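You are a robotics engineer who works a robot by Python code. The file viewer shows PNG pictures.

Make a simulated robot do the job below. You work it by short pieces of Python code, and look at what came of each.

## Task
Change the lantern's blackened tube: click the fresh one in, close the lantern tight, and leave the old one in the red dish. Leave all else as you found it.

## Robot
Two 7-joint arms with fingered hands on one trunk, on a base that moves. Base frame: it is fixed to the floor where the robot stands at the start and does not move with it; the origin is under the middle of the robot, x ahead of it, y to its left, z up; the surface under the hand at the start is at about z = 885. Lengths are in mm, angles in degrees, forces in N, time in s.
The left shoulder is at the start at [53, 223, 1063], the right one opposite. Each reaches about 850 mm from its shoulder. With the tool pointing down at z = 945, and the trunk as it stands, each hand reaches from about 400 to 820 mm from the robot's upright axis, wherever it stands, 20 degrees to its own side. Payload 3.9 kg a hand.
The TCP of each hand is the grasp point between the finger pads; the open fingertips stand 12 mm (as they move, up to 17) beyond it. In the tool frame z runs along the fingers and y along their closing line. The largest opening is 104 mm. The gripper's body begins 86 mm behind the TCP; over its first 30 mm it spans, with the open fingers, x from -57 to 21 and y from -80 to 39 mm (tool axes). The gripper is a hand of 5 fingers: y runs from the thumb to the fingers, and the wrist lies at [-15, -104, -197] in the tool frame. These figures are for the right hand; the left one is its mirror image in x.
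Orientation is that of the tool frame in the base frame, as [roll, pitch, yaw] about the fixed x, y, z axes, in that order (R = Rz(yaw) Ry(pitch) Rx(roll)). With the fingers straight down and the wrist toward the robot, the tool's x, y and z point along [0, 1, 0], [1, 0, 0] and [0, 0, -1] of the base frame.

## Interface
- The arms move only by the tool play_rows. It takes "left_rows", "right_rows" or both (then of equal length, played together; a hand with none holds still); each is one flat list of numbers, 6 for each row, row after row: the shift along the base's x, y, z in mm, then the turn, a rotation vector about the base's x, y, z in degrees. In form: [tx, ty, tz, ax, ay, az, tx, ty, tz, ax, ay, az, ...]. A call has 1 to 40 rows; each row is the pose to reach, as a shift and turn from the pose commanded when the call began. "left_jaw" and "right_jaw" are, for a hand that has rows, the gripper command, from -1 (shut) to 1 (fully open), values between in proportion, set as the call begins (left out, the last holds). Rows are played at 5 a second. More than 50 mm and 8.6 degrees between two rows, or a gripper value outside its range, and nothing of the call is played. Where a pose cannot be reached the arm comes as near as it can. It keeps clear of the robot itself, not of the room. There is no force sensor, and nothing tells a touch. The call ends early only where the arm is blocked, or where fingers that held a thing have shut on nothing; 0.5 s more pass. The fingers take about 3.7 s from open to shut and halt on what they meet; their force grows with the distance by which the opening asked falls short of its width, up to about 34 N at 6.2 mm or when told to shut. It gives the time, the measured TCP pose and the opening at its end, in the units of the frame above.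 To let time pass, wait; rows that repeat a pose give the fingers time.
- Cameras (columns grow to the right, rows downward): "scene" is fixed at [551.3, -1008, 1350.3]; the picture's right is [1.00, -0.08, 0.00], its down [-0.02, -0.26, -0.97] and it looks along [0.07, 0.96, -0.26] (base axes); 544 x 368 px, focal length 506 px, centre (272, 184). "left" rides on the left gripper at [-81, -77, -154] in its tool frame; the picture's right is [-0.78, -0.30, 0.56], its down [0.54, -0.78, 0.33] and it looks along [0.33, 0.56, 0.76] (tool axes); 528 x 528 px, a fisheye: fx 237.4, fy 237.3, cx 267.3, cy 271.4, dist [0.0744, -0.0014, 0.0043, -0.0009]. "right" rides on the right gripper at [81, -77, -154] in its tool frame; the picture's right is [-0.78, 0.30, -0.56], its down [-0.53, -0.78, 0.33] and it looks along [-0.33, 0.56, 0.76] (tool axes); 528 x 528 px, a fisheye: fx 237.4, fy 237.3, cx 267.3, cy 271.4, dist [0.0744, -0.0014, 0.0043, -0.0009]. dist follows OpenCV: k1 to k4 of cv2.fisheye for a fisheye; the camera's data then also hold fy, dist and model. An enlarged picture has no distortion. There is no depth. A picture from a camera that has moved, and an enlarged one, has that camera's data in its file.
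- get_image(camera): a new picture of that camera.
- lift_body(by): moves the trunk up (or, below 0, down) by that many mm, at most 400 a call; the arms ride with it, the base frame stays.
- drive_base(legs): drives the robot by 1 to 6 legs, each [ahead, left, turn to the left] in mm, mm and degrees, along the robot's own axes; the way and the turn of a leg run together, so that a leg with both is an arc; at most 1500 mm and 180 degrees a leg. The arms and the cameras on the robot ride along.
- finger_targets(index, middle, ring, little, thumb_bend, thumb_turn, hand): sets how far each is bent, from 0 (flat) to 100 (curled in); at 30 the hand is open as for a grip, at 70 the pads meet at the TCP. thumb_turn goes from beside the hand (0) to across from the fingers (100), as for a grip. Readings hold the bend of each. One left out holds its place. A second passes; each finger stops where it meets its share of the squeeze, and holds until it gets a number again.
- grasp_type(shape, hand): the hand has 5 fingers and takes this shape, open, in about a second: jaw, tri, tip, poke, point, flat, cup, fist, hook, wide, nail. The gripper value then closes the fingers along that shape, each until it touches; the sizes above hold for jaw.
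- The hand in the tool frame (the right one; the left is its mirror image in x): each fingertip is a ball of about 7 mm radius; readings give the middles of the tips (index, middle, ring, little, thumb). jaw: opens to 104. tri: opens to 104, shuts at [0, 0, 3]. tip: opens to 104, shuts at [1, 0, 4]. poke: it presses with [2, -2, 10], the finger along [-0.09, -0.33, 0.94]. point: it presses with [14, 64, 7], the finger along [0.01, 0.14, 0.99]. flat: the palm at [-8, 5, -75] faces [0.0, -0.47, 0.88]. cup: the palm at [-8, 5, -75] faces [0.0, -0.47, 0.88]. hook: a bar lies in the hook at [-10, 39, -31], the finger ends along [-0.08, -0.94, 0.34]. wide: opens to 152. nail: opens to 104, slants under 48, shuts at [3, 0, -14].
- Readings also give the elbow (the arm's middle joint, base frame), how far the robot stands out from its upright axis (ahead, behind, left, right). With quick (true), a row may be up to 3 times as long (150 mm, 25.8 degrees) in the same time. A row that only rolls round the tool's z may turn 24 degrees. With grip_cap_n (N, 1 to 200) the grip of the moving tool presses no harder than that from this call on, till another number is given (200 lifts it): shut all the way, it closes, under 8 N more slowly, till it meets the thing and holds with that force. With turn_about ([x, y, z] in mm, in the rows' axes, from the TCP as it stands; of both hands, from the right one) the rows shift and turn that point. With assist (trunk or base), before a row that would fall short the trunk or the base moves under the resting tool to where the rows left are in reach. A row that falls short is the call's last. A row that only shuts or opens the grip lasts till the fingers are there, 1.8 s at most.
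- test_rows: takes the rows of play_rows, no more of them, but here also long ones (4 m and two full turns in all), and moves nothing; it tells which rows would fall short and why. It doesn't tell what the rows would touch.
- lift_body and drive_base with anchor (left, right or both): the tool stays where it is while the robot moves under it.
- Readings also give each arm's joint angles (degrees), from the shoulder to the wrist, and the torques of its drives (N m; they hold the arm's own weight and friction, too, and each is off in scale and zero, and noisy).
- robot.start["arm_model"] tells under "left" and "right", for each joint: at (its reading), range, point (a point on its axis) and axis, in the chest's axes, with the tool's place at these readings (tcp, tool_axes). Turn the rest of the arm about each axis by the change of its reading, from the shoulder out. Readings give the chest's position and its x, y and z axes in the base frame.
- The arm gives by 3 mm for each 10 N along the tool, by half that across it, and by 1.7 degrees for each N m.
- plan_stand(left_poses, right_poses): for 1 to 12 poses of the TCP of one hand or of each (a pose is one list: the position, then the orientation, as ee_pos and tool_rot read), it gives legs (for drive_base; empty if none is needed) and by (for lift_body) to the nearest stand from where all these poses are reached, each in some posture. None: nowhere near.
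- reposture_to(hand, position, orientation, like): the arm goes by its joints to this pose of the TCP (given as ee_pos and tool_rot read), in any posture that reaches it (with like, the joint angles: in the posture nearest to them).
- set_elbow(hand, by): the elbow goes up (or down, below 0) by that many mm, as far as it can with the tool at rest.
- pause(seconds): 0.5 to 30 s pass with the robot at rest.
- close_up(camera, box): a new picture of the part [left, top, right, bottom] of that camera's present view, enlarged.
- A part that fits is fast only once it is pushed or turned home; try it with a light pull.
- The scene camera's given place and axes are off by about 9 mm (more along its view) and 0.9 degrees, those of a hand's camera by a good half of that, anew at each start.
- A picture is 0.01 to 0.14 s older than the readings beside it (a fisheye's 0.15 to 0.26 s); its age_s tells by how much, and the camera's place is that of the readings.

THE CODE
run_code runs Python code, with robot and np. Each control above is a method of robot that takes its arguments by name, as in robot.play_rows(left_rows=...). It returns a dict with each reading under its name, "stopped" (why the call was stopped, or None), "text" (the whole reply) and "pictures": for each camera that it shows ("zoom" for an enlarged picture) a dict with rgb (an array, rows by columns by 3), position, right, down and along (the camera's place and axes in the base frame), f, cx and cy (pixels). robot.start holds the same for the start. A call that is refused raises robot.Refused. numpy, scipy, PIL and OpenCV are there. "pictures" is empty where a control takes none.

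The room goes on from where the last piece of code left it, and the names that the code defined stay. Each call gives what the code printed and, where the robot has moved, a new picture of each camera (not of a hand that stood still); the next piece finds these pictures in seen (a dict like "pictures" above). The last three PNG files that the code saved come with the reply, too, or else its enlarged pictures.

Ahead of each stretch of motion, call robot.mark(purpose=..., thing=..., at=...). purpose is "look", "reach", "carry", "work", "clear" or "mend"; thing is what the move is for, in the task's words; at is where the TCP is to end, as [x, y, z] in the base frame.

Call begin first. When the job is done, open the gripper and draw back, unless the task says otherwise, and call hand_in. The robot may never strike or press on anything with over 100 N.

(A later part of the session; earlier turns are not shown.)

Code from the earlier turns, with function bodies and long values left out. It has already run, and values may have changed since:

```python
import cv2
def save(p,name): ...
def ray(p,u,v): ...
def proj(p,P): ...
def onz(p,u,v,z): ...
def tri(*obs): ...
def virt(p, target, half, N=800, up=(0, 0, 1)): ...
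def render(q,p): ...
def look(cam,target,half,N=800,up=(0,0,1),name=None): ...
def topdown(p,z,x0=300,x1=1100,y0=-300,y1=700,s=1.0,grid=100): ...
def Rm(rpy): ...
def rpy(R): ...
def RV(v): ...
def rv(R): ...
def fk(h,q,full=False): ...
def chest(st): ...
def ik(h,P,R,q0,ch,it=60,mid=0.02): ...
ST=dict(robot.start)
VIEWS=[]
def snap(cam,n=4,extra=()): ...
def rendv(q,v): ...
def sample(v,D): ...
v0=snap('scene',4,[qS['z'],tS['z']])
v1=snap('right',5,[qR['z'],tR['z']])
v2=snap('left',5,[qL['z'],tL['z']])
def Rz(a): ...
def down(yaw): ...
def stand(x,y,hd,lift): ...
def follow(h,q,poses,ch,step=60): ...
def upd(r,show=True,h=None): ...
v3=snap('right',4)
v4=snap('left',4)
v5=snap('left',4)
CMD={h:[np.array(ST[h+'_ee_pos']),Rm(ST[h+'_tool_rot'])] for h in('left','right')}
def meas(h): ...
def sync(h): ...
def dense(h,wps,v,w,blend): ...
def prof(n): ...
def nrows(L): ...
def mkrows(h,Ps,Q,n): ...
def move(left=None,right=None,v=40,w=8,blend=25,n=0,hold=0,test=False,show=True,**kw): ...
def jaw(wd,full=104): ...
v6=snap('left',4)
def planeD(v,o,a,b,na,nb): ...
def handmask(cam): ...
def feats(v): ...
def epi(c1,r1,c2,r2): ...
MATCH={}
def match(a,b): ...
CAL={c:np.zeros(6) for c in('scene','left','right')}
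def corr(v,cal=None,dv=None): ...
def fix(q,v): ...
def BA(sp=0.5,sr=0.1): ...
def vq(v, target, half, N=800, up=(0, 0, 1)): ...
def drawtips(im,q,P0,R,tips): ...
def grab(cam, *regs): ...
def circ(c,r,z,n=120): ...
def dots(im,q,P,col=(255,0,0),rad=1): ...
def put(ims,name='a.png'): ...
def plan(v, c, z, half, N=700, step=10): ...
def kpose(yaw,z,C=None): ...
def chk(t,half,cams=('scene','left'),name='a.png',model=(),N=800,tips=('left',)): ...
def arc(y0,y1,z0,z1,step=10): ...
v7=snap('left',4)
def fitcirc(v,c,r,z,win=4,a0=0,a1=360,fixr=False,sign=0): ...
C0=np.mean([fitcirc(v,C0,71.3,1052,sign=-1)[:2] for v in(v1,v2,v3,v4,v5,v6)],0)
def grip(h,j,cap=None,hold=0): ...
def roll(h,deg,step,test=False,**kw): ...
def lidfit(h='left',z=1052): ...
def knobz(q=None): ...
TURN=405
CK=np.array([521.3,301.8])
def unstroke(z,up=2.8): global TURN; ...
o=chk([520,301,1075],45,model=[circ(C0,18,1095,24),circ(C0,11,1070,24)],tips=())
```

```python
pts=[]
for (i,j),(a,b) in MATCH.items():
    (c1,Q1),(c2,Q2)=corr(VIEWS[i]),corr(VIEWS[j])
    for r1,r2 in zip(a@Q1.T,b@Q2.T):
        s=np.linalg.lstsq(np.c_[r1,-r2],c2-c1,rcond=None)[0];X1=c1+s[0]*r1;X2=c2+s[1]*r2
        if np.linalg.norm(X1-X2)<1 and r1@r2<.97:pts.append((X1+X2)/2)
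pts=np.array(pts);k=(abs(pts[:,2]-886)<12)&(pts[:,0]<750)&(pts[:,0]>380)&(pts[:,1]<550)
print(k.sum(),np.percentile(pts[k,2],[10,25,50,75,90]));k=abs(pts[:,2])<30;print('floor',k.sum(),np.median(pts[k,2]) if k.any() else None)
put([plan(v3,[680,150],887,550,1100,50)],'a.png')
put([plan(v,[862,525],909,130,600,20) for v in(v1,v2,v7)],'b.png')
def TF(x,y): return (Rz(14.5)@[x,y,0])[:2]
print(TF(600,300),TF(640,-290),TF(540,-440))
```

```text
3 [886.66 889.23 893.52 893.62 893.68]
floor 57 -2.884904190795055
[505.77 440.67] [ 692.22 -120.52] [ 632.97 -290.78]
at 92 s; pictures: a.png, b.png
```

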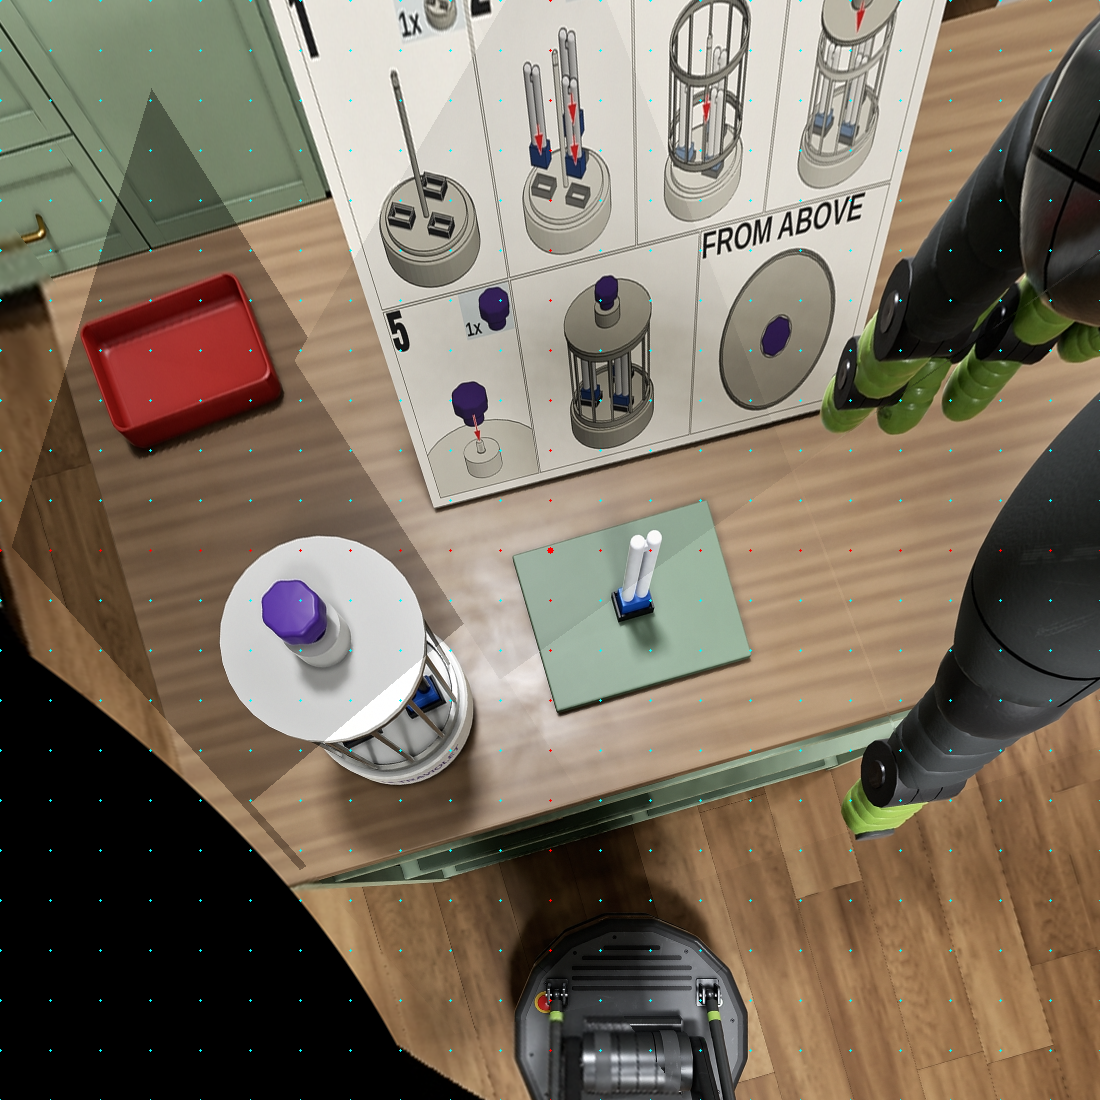

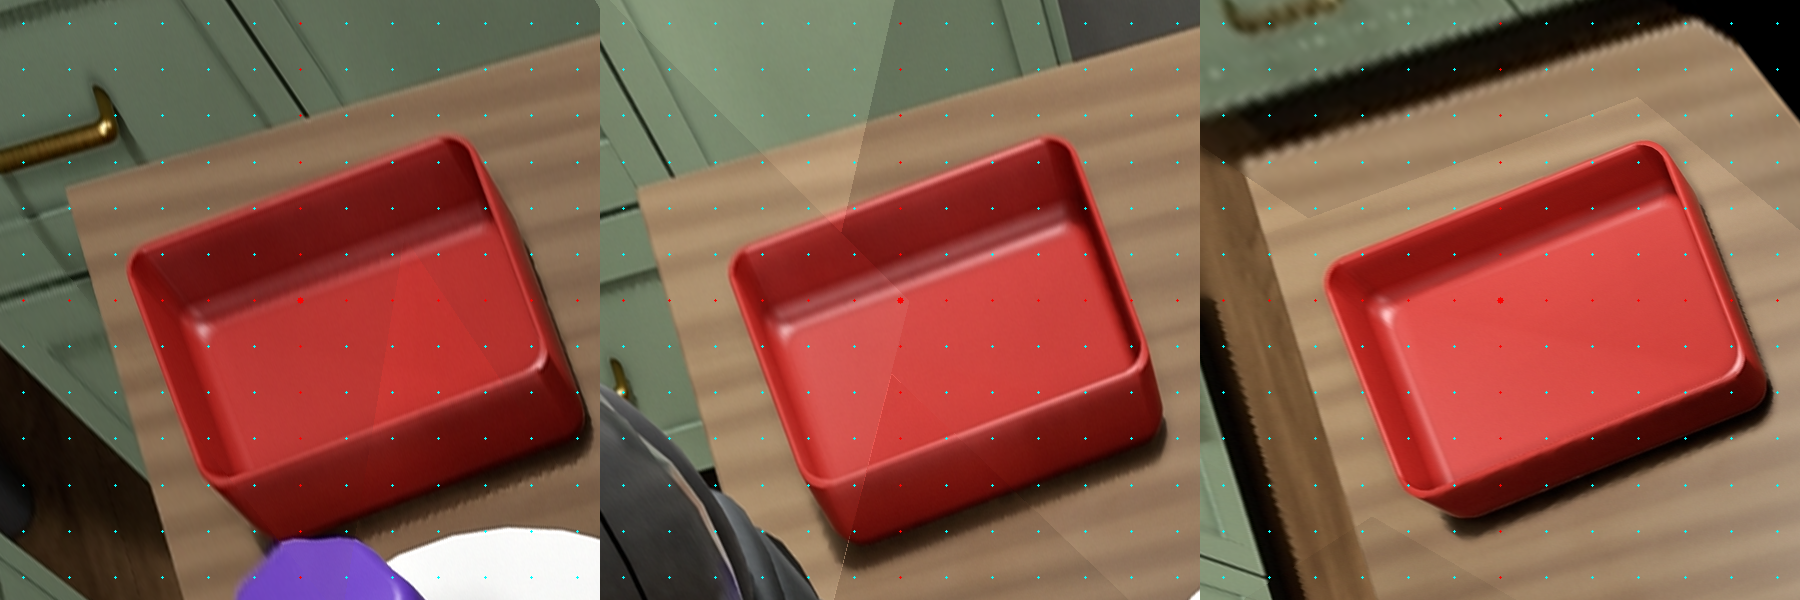

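```python
def height(c,views,zs,half=40):
    best=[]
    for z in zs:
        I=[]
        for v in views:
            g=cv2.cvtColor(plan(v,c,z,half,160,0),cv2.COLOR_RGB2GRAY).astype(np.float32);g=np.log(g+1);g=cv2.GaussianBlur(g,(0,0),1.5)-cv2.GaussianBlur(g,(0,0),10);g=np.clip(g,-.04,.04);I.append((g/np.linalg.norm(g)).ravel())
        I=np.array(I);best.append(((I@I.T).sum()-len(I))/(len(I)**2-len(I)))
    return zs[int(np.argmax(best))],max(best)
zs=np.arange(880,896,.5)
print(height([430,200],[v1,v2,v3,v4],zs),height([470,440],[v2,v4,v5,v6],zs),height([690,-120],[v0,v2,v4],zs),height([740,420],[v3,v4,v5,v6],zs))
print('mat',height([530,140],[v1,v2,v3,v4],np.arange(888,900,.5),25))
ch=chest(ST)
def tilt(yaw,t): return down(yaw)@RV([0,t,0])
q=follow('left',ST['left_joint angles'],[([521,302,1135],down(170)),([505,441,1120],down(90)),([505,441,912],down(60))],ch)
for t in(35,45,55):follow('left',q,[([500,330,1150],tilt(104,t/2)),([519,262,1020],tilt(104,t)),([519,262,1110],tilt(104,t))],ch);print(tilt(104,t)[:,2])
follow('right',ST['right_joint angles'],[([521,301,1120],down(130)),([521,301,1066],down(130)),([690,-120,906],down(110)),([521,301,1045],down(130)),([521,301,1225],down(130)),([600,-280,1010],down(85))],ch)
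```

```text
(np.float64(887.0), np.float32(0.65028614)) (np.float64(886.5), np.float32(0.61361295)) (np.float64(885.5), np.float32(0.97459775)) (np.float64(895.0), np.float32(0.8546953))
mat (np.float64(889.0), np.float32(0.82677823))
left [ 521  302 1135] [180.   0. 170.] err 0.0 0.0 [ 119.   -0. -118.   74.   98.  -98.  129.] elbow [ 275.  405. 1402.]
left [ 505  441 1120] [180.   0.  90.] err 0.0 0.0 [102.  47. -94. 101.  74. -64.  44.] elbow [ 153.  630. 1300.]
left [505 441 912] [180.   0.  60.] err 0.0 0.0 [ 69.  46. -84.  87.  78. -43.  -4.] elbow [ 149.  624. 1167.]
left [ 500  330 1150] [180. -17. 104.] err 0.0 0.0 [109.  20. -97.  99.  67. -93.  70.] elbow [ 251.  519. 1352.]
left [ 519  262 1020] [180. -35. 104.] err 0.0 0.0 [ 100.   -5. -114.   81.   62.  -94.   75.] elbow [ 310.  388. 1301.]
left [ 519  262 1110] [180. -35. 104.] err 0.0 0.0 [ 111.   -4. -111.   82.   71.  -96.   70.] elbow [ 294.  390. 1362.]
[-0.14  0.56 -0.82]
left [ 500  330 1150] [180. -23. 104.] err 0.0 0.0 [ 103.   18.  -91.   97.   61. -102.   66.] elbow [ 266.  509. 1325.]
left [ 519  262 1020] [180. -45. 104.] err 0.0 0.0 [  98.  -11. -116.   74.   61. -100.   69.] elbow [ 314.  356. 1288.]
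left [ 519  262 1110] [180. -45. 104.] err 0.0 0.0 [ 112.  -10. -116.   76.   73.  -99.   65.] elbow [ 297.  353. 1363.]
[-0.17  0.69 -0.71]
left [ 500  330 1150] [180. -27. 104.] err 0.0 0.0 [ 106.   15.  -95.   95.   62. -102.   65.] elbow [ 270.  494. 1339.]
left [ 519  262 1020] [180. -55. 104.] err 0.0 0.0 [  95.  -16. -118.   67.   57. -106.   62.] elbow [ 314.  327. 1268.]
left [ 519  262 1110] [180. -55. 104.] err 0.0 0.0 [ 109.  -15. -118.   71.   69. -105.   59.] elbow [ 301.  325. 1345.]
[-0.2   0.79 -0.57]
right [ 521  301 1120] [180.   0. 130.] err 0.0 0.0 [ 105.   17.  -98.   92. -106.   63. -124.] elbow [ 419.  -79. 1331.]
right [ 521  301 1066] [180.   0. 130.] err 0.0 0.0 [ 100.   17. -100.   93. -113.   60. -121.] elbow [ 425.  -77. 1300.]
right [ 690 -120  906] [180.   0. 110.] err 0.0 0.0 [  83.   59. -107.   75. -100.   31. -161.] elbow [ 348. -294. 1222.]
right [ 521  301 1045] [180.   0. 130.] err 0.0 0.0 [  97.   17. -100.   93. -116.   60. -120.] elbow [ 427.  -77. 1284.]
right [ 521  301 1225] [180.   0. 130.] err 0.0 0.0 [ 114.   16.  -92.   85.  -94.   70. -133.] elbow [ 403.  -74. 1380.]
right [ 600 -280 1010] [180.   0.  85.] err 0.0 0.0 [  80.   88.  -87.   97. -113.   51. -142.] elbow [ 212. -389. 1246.]
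at 92 s; pictures: none, as the robot has not moved
```

```python
KP=np.array([505.,441.])
robot.mark(purpose='carry',thing='lantern knob',at=[505,441,910])
wl=[kpose(182,1128,CK),kpose(150,1135,CK+[-3,35]),kpose(90,1100,KP+[0,-8]),kpose(60,960,KP),kpose(60,922,KP)]
move(left=[kpose(182,1115,CK)],v=10)
r=upd(robot.grasp_type(shape='tri',hand='right'),h='right');print(CMD['right'][0])
wr=[([450,110,1240],down(100)),([521,301,1125],down(130))]
move(left=wl,right=wr,test=True)
move(left=wl,right=wr,right_jaw=jaw(64))
move(left=[kpose(60,910.5,KP)],v=6)
o=chk([505,441,900],50,cams=('left',),model=[circ(KP,18,911.5,24),circ(KP,11,886.5,24)],tips=())
```

```text
rows 2 t 92.5 stopped None
left [ 520.9  301.5 1115. ] [-179.8, 0.1, -178.2] err [-0.4 -0.3  0. ] [-0.2  -0.11 -0.2 ] w 22.7 
  q [110.3, -1.4, -110.2, 67.2, 92.7, -108.1, 137.9] tq [18.21, 2.41, 4.53, -2.25, -0.43, -0.55, -0.01] 
  tips [[-9.5, 20.5, 4.2], [8.5, 18.6, 3.7], [24.5, -5.0, -65.4], [36.7, -5.2, -69.2], [0.2, -22.1, 2.6]] [60.0, 60.0, 100.0, 100.0, 59.0, 100.0]
t 93.4 stopped None
right [436.1, 41.9, 1272.2] [-179.9, 0.0, 90.1] w 102.1 q [118.6, 49.5, -74.6, 123.6, -91.5, 109.0, -95.4] tq [7.76, -4.08, 6.08, -2.91, -0.57, -0.01, -0.04]
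[ 433.7   44.6 1272.7]
19 rows: every row is in reach
left fingertips at the last pose, as now bent (base frame): [[517.0, 422.0, 918.0], [526.0, 438.0, 918.0], [513.0, 464.0, 987.0], [519.0, 474.0, 992.0], [486.0, 451.0, 919.0]]
right fingertips at the last pose, as now bent (base frame): [[561.0, 343.0, 1122.0], [573.0, 330.0, 1121.0], [532.0, 275.0, 1175.0], [537.0, 265.0, 1181.0], [476.0, 261.0, 1123.0]]
rows 19 t 98.5 stopped None
left [506.2 440.3 921.8] [179.8, -0.1, 59.9] err [ 1.2 -0.7 -0.2] [-0.01 -0.22 -0.1 ] w 23.4 
  q [88.7, 44.6, -111.7, 89.2, 88.6, -30.0, 0.6] tq [17.05, -0.36, 6.61, 0.03, 0.07, 0.85, -0.12] 
  tips [[-9.5, 19.2, 4.0], [8.5, 18.6, 3.7], [25.0, -3.9, -65.5], [36.7, -5.2, -69.2], [0.2, -22.1, 2.6]] [60.0, 61.0, 100.0, 100.0, 59.0, 100.0]
right [ 521.   300.3 1125.8] [-179.7, -0.1, 129.9] err [ 0.  -0.7  0.8] [-0.12  0.29 -0.1 ] w 63.8 
  q [99.4, 18.8, -89.0, 92.8, -110.0, 70.0, -126.5] tq [12.15, -0.51, 9.09, -0.81, -0.36, -0.19, -0.01] 
  tips [[9.3, 38.6, 3.7], [-9.6, 39.2, 4.2], [-25.3, -7.0, -55.0], [-36.7, -7.9, -62.1], [0.6, -40.1, 3.2]] [45.0, 45.0, 95.0, 96.0, 46.0, 99.0]
rows 2 t 99.2 stopped None
left [505.4 439.5 909.8] [179.8, 0.0, 59.9] err [ 0.4 -1.5 -0.7] [-0.1  -0.17 -0.1 ] w 23.4 
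  q [87.3, 44.1, -111.8, 88.5, 87.8, -29.0, 0.6] tq [17.19, 0.38, 6.53, 0.33, -0.1, 0.97, -0.01] 
  tips [[-9.5, 19.2, 4.0], [8.5, 18.6, 3.7], [25.0, -3.9, -65.5], [36.7, -5.2, -69.2], [0.2, -22.1, 2.6]] [60.0, 61.0, 100.0, 100.0, 59.0, 100.0]
at 99 s; pictures: scene, right, left, a.png
```

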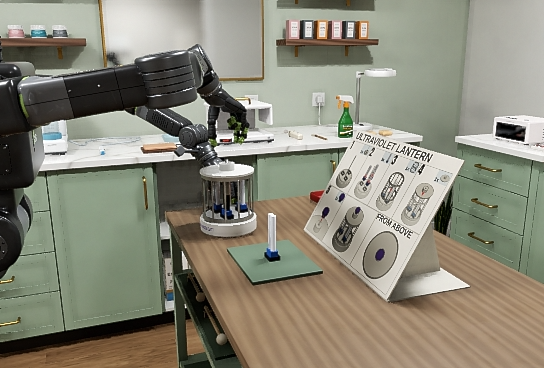

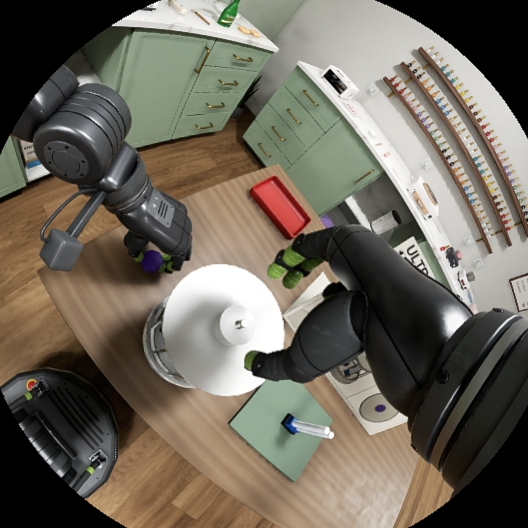

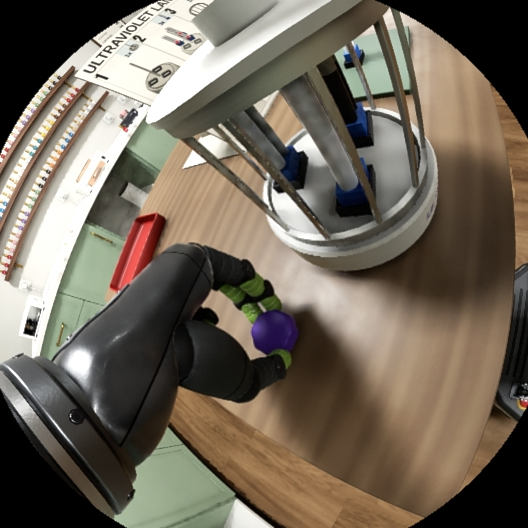

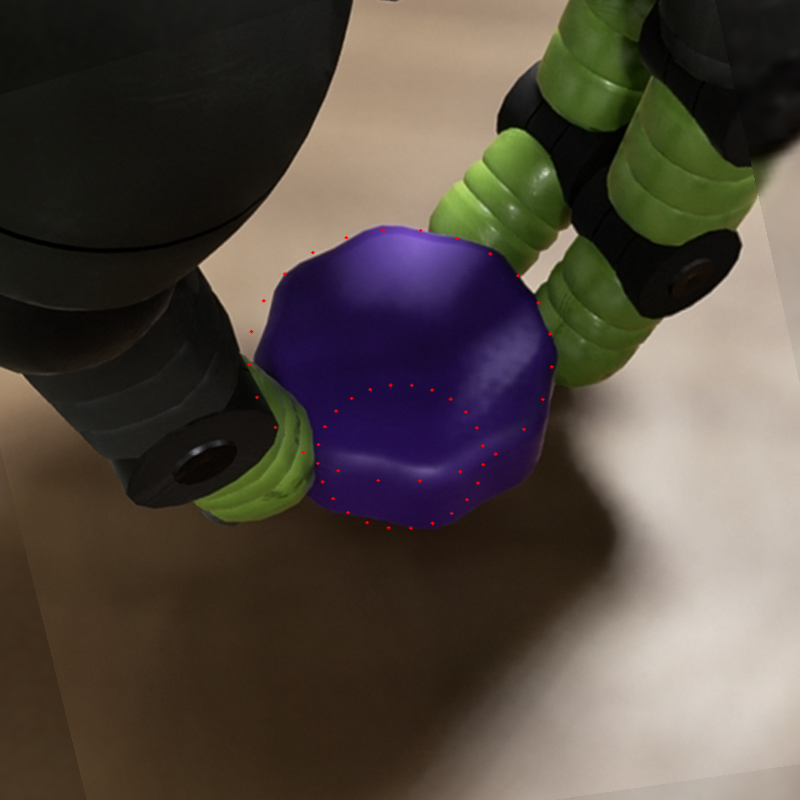

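```python
robot.mark(purpose='clear',thing='lantern knob',at=[505,441,910])
move(left=[kpose(60,910.2,KP)],left_jaw=jaw(58),hold=4)
lidfit('right')
o=chk([521,301,1075],60,cams=('scene','right'),model=[circ(C0,20,1070,24),circ(C0,4,1082,12)],tips=('right',))
o=chk([505,441,900],50,cams=('left','right'),model=[circ(KP,18,911.5,24),circ(KP,11,886.5,24)],tips=(),name='b.png')
v8=snap('right',4);v9=snap('left',4)
```

```text
rows 1 t 101.3 stopped None
left [505.2 439.8 909.6] [179.8, 0.0, 59.9] err [ 0.2 -1.2 -0.6] [-0.1  -0.17 -0.1 ] w 58.1 
  q [88.2, 43.9, -113.4, 88.5, 88.5, -28.1, 0.7] tq [16.59, -0.08, 6.3, -0.04, 0.02, 0.83, -0.01] 
  tips [[-8.0, 35.6, 3.4], [8.8, 36.2, 4.0], [24.9, -6.9, -56.2], [35.8, -7.8, -62.1], [0.5, -37.0, 3.1]] [48.0, 48.0, 95.0, 96.0, 47.0, 100.0]
lid fit [518.88 298.55  70.69 178.  ] true tcp xy [521.88 303.4 ] cmd [ 521.  301. 1125.]
view 8 right 8.4 [500, 510, 509, 883, 892, 533, 530, 905, 918, 554, 553, 562]
view 9 left 8.7 [500, 510, 509, 883, 892, 533, 530, 905, 918, 554, 553, 562]
at 101 s; pictures: scene, left, a.png, b.png
```

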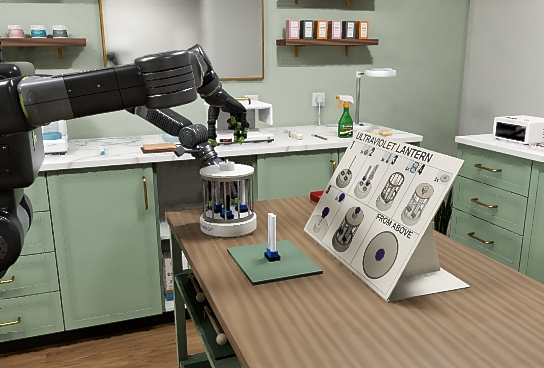

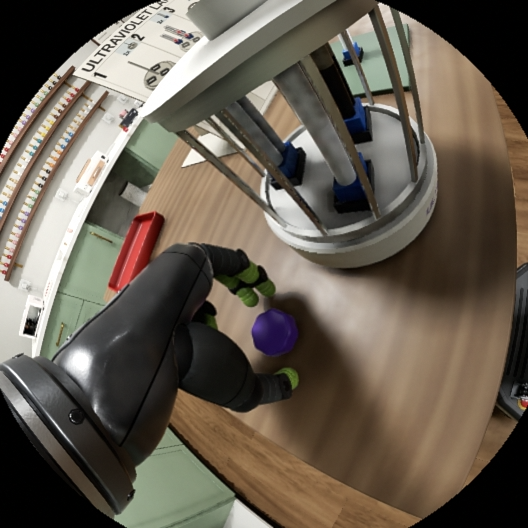

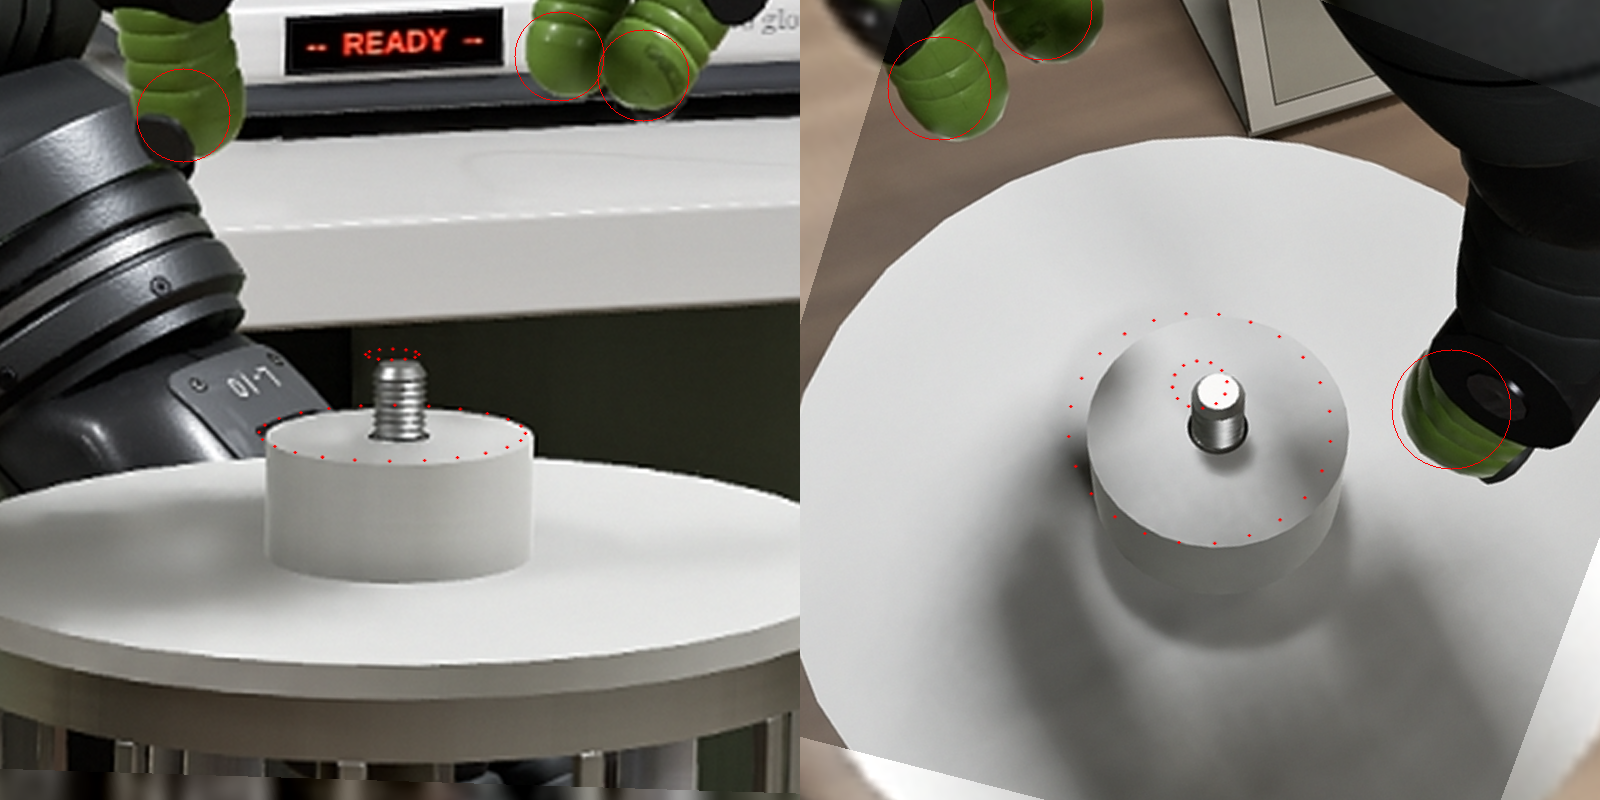

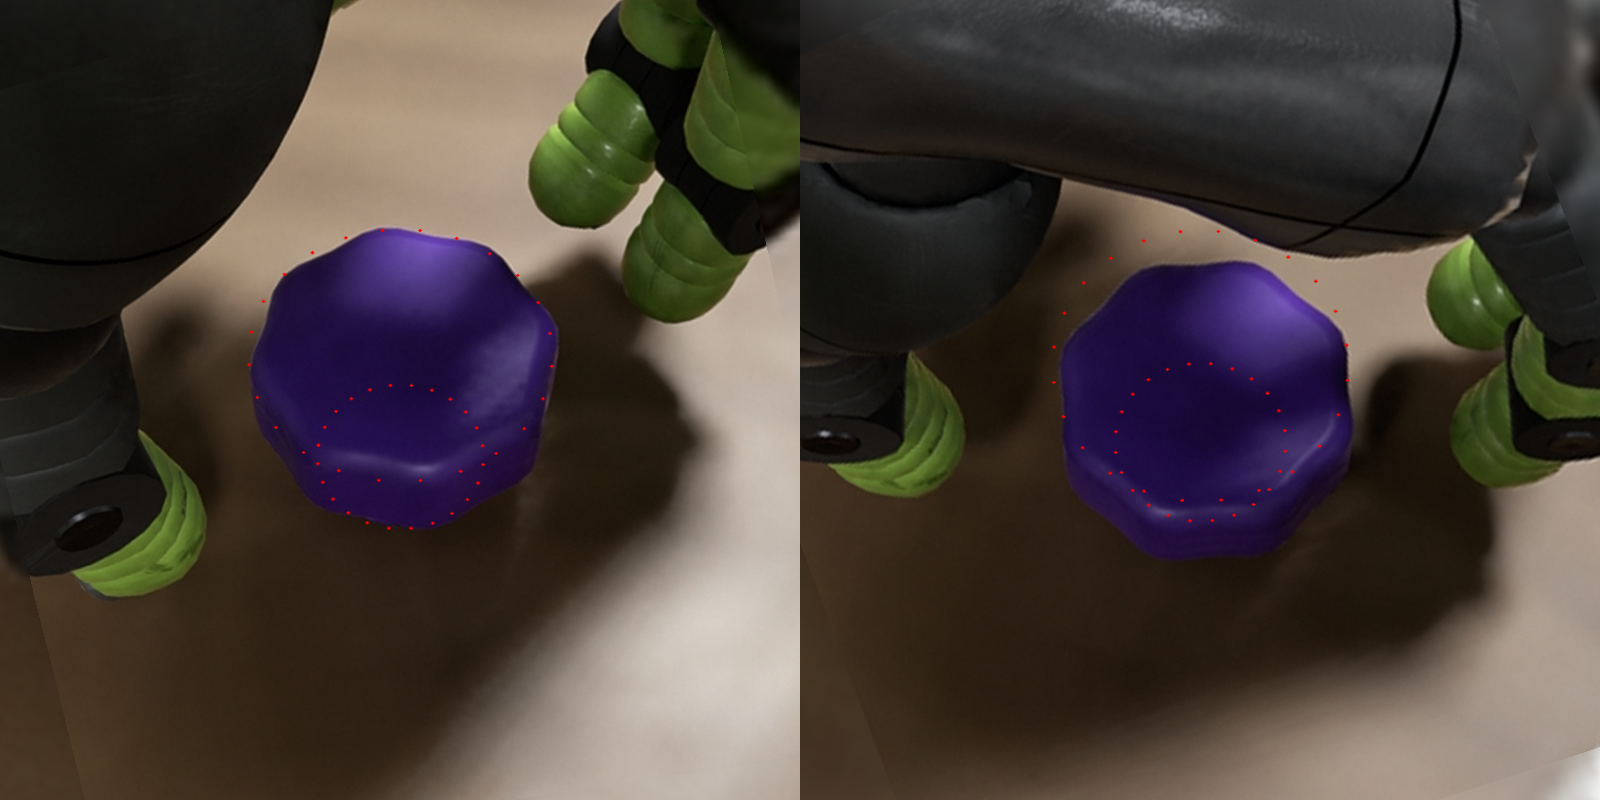

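```python
for v in(v8,v9):
    for i in range(v['id']):
        if i!=7:match(VIEWS[i],v)
BA(0.9,0.12)
for v in(v1,v2,v3,v6,v8):print(v['id'],fitcirc(v,C0,71.1,1052,sign=-1))
q=vq(v8,[521,301,1100],60,900);im=q['rgb'].copy()
def truetcp(v):
    c,Q=corr(v);D=RV(v.get('dv',np.zeros(6))[3:]);R=D@v['R'];return c-R@(v['R'].T@(v['p']['position']-v['tcp'])+CAL[v['cam']][:3]),R
drawtips(im,q,*truetcp(v8),v8['tips']);print(truetcp(v8)[0],truetcp(v9)[0])
q2=vq(v9,[521,301,970],110,900)
put([im,q2['rgb']])
```

```text
0 8 {'floor': 9, 'card': 31, 'bg': 13}
1 8 {'table': 12, 'floor': 5, 'card': 15, 'bg': 89}
2 8 {'table': 23, 'floor': 23, 'card': 26, 'bg': 423}
3 8 {'table': 24, 'floor': 9, 'card': 37, 'bg': 131}
4 8 {'table': 28, 'floor': 21, 'card': 32, 'bg': 318}
5 8 {'table': 13, 'floor': 54, 'card': 12, 'bg': 166}
6 8 {'table': 34, 'floor': 42, 'bg': 5}
0 9 {'card': 150}
1 9 {'table': 5, 'card': 140, 'bg': 52}
2 9 {'table': 9, 'card': 198, 'bg': 185}
3 9 {'card': 167, 'bg': 68}
4 9 {'table': 14, 'card': 137, 'bg': 112}
5 9 {'table': 8, 'floor': 16, 'card': 75, 'bg': 72}
8 9 {'table': 7, 'floor': 8, 'bg': 169}
scene [-3.53  9.95  0.68  0.3   0.42  0.29] +- [4.33 2.97 5.91 0.14 0.14 0.22]
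left [-0.68 14.35  0.06  0.28 -0.16  0.09] +- [0.71 0.74 5.82 0.08 0.08 0.19]
right [ 4.18 -1.73  0.61  0.16  0.07  0.19] +- [0.84 0.88 5.8  0.1  0.1  0.2 ]
0 scene [-0.03  0.08  0.01  0.01  0.01  0.01]
1 right [ 0.12 -0.54  0.46  0.01  0.04  0.01]
2 left [ 0.73 -0.75  1.43 -0.01 -0.06  0.02]
3 right [-1.16 -0.23 -0.81 -0.02 -0.05  0.01]
4 left [ 0.16  0.05 -0.51  0.05 -0.01 -0.02]
5 left [-0.29 -0.18  0.11 -0.1   0.05 -0.01]
6 left [ 0.61 -0.15 -0.53 -0.03  0.    0.01]
8 right [ 0.28  1.27  0.35 -0.    0.01 -0.03]
9 left [-0.41  0.45 -0.51  0.05  0.01 -0.  ]
median mrad 0.16887399431522596
1 [520.41 300.7   70.83 213.  ]
2 [520.2  300.83  70.84 228.  ]
3 [520.16 300.75  70.93 230.  ]
6 [520.11 300.61  70.91 181.  ]
8 [520.26 300.77  70.86 176.  ]
[ 521.24  301.9  1126.22] [504.78 440.39 909.11]
at 101 s; pictures: a.png
```

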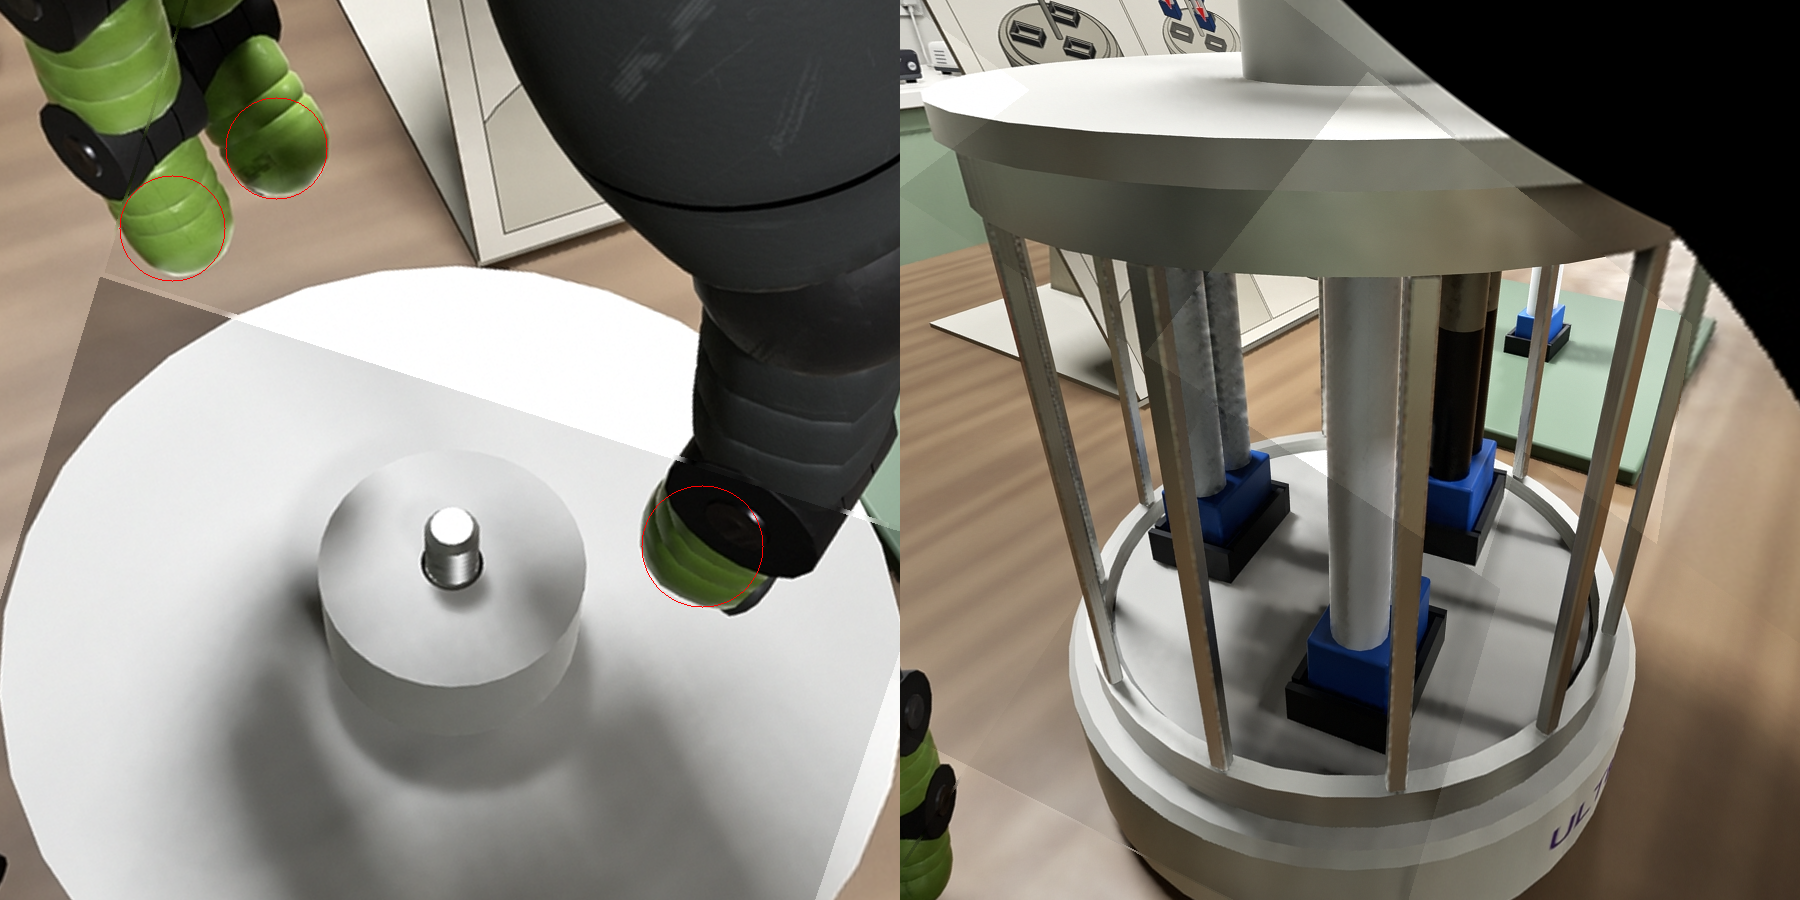

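```python
C0=np.array([520.3,300.8]);CL=np.array([519.9,299.8])
robot.mark(purpose='reach',thing='lantern lid',at=[520,300,1066])
move(right=[(np.r_[CL,1065.5],down(130))],v=18)
grip('right',-1,20)
o=chk([521,301,1065],80,cams=('scene','right'),model=[circ(C0,20,1070,24),circ(C0,71,1052,60)],tips=())
vl0=grab('right',(np.r_[C0,1052],85));print(fitcirc(vl0,C0,71,1052,sign=-1),fitcirc(vl0,C0,20,1070))
robot.mark(purpose='carry',thing='lantern lid',at=[670,-135,905])
move(right=[(np.r_[CL,1112],down(130))],v=10)
o=chk([521,301,1085],80,cams=('scene','right'),model=[circ(C0,20,1070+46.5,24),circ(C0,71,1052+46.5,60)],tips=(),name='b.png')
```

```text
rows 5 t 102.8 stopped None
right [ 520.   299.5 1065. ] [-179.7, 0.1, 129.8] err [ 0.1 -0.3 -0.5] [-0.27  0.17 -0.2 ] w 63.8 
  q [94.1, 19.2, -92.7, 94.6, -116.8, 66.0, -122.8] tq [11.59, -0.82, 8.74, -0.33, -0.5, -0.26, 0.01] 
  tips [[9.3, 38.6, 3.7], [-9.6, 39.2, 4.2], [-25.3, -7.0, -55.0], [-36.7, -7.9, -62.1], [0.6, -40.1, 3.2]] [45.0, 45.0, 95.0, 96.0, 46.0, 99.0]
rows 1 t 105.0 stopped None
right [ 519.9  300.8 1064.7] [-179.7, 0.1, 129.9] err [ 0.   1.  -0.8] [-0.27  0.17 -0.1 ] w 31.6 
  q [94.0, 19.1, -92.7, 94.6, -116.8, 65.9, -122.8] tq [12.02, 0.31, 9.0, 0.0, -0.31, -0.13, -0.06] 
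  tips [[8.9, 22.4, 3.8], [-9.7, 22.2, 4.3], [-24.8, -7.5, -61.1], [-35.8, -7.1, -67.1], [0.6, -24.2, 3.1]] [59.0, 58.0, 99.0, 100.0, 57.0, 100.0]
[520.49 300.57  71.15 145.  ] [520.53 300.64  20.07 133.  ]
rows 7 t 106.9 stopped None
right [ 521.3  298.4 1111.7] [-179.7, 0.1, 129.8] err [ 1.4 -1.4 -0.3] [-0.27  0.17 -0.2 ] w 28.7 
  q [98.2, 19.2, -89.8, 93.8, -111.6, 69.2, -125.4] tq [12.57, 0.74, 9.65, -0.31, -0.44, -0.28, -0.03] 
  tips [[9.9, 22.2, 4.0], [-9.2, 22.5, 3.6], [-25.0, -4.3, -65.7], [-37.2, -5.3, -70.2], [0.6, -24.2, 3.1]] [58.0, 58.0, 100.0, 100.0, 57.0, 100.0]
at 107 s; pictures: scene, right, a.png, b.png
```

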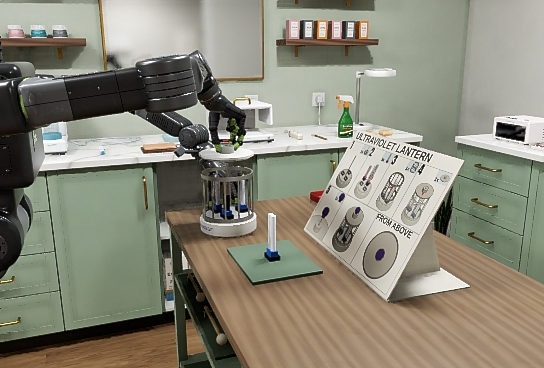

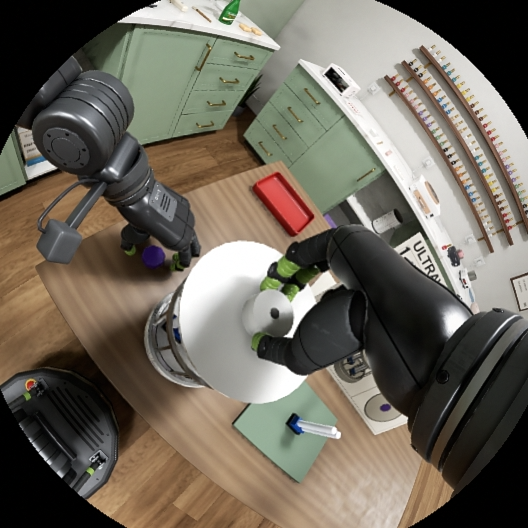

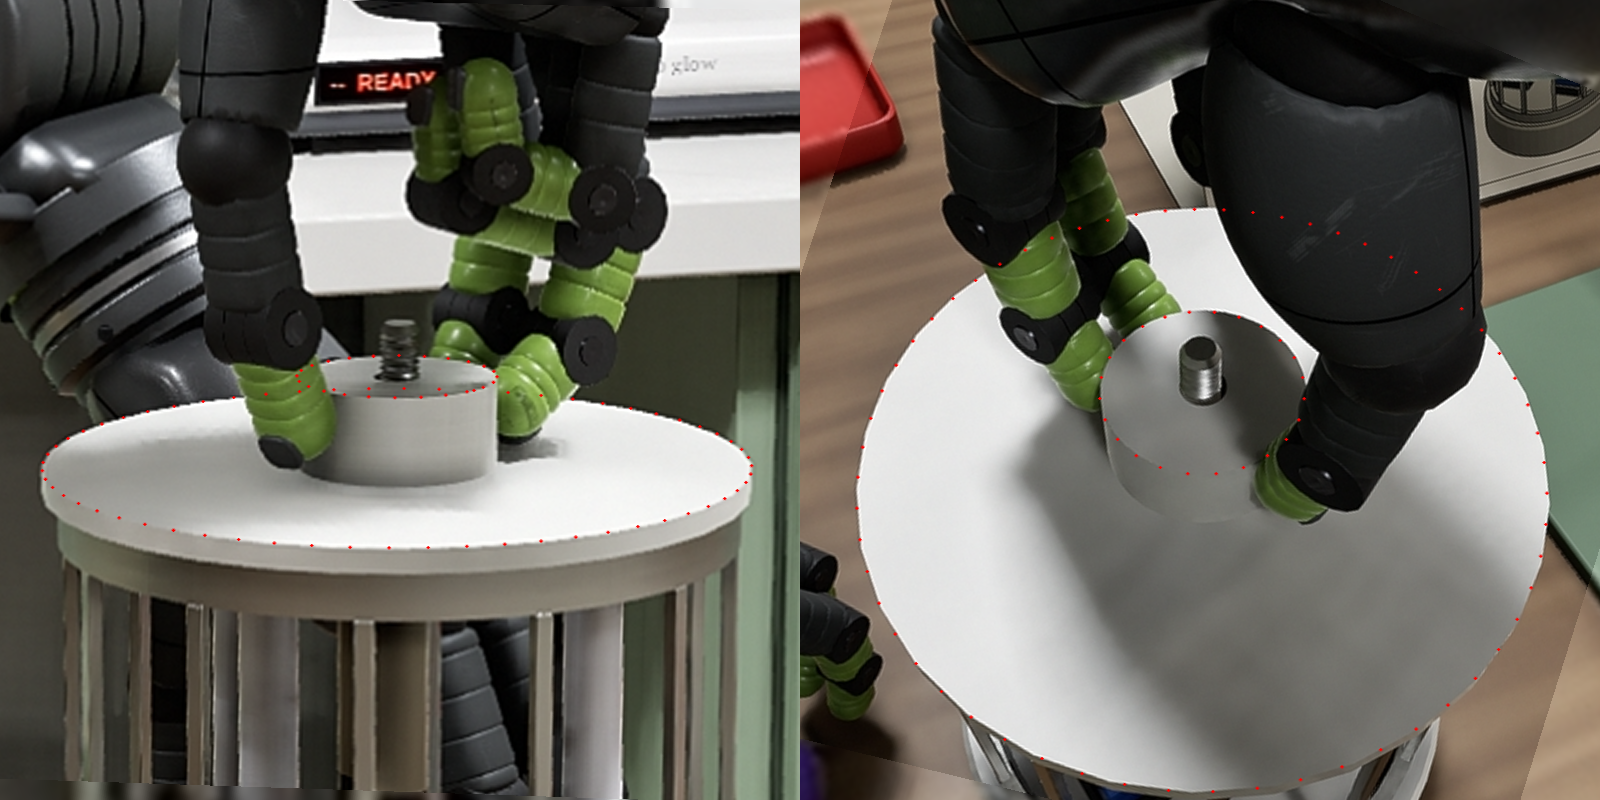

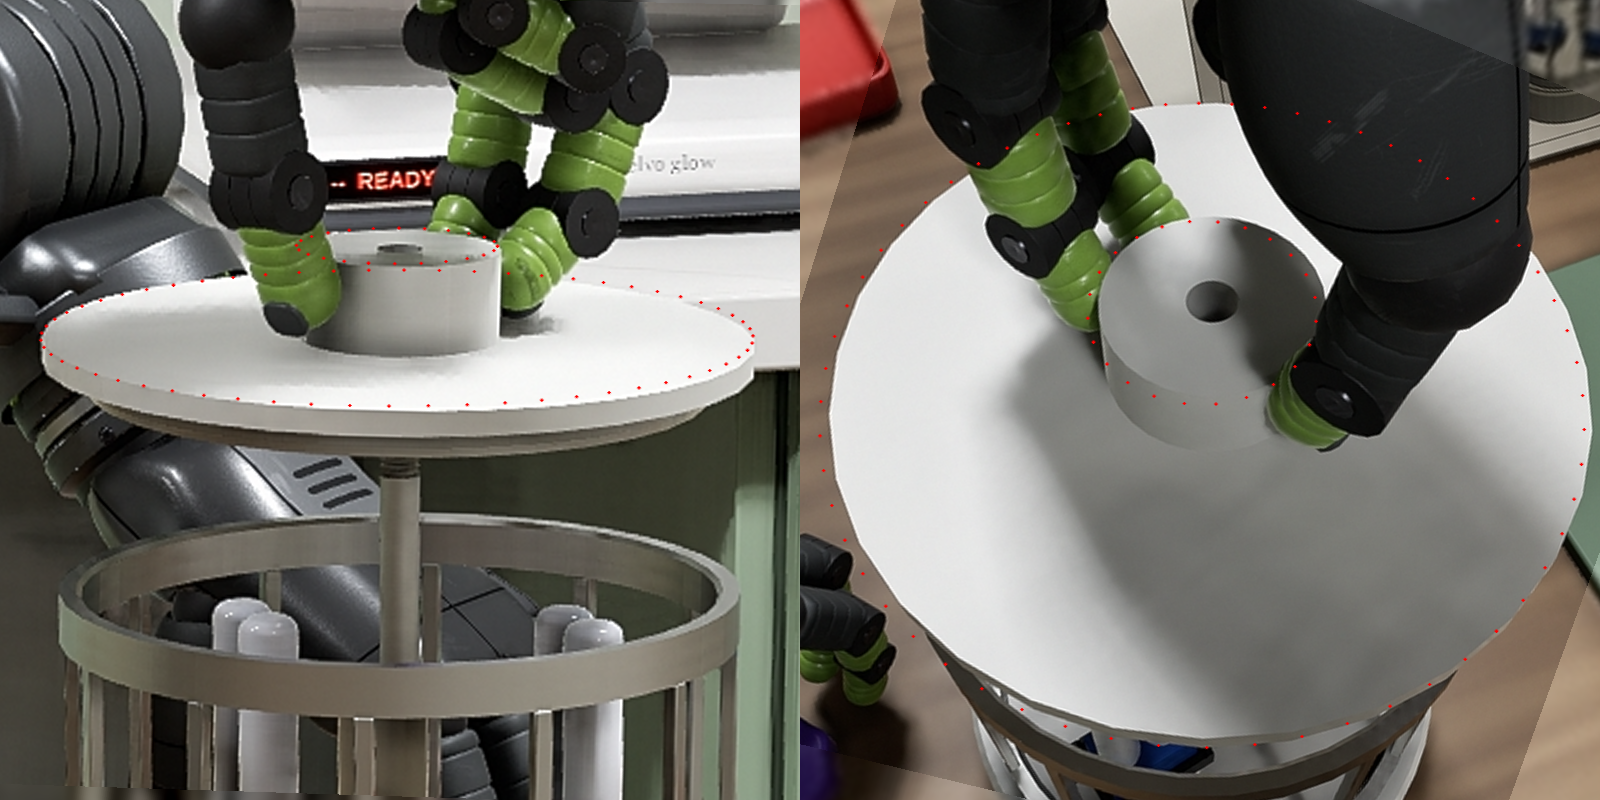

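```python
LP=np.array([670.,-135.])
wr=[(np.r_[CL+[5,-25],1122],down(128)),([640,-40,1085],down(105)),(np.r_[LP,1020],down(100)),(np.r_[LP,922],down(100))]
move(right=wr,test=True)
move(right=wr,blend=35)
o=chk([670,-135,900],85,cams=('scene','right'),model=[circ(LP,20,922+4.5,24),circ(LP,71,922-13.5,60),circ(LP,62.5,922-23.5,60)],tips=())
```

```text
16 rows: every row is in reach
right fingertips at the last pose, as now bent (base frame): [[691.0, -123.0, 918.0], [695.0, -142.0, 918.0], [671.0, -162.0, 988.0], [672.0, -174.0, 992.0], [647.0, -141.0, 919.0]]
rows 16 t 111.4 stopped None
right [ 670.4 -137.3  921.7] [-179.9, 0.1, 99.9] err [ 0.4 -2.3 -0.3] [-0.12  0.08 -0.1 ] w 28.6 
  q [79.5, 64.8, -98.6, 84.0, -116.4, 39.3, -141.2] tq [9.73, 1.97, 9.23, 0.14, -0.16, -0.41, -0.05] 
  tips [[8.8, 21.6, 3.4], [-8.0, 21.6, 4.3], [-25.0, -4.3, -65.7], [-37.2, -5.3, -70.2], [0.6, -24.2, 3.1]] [59.0, 58.0, 100.0, 100.0, 57.0, 100.0]
at 111 s; pictures: scene, right, a.png
```

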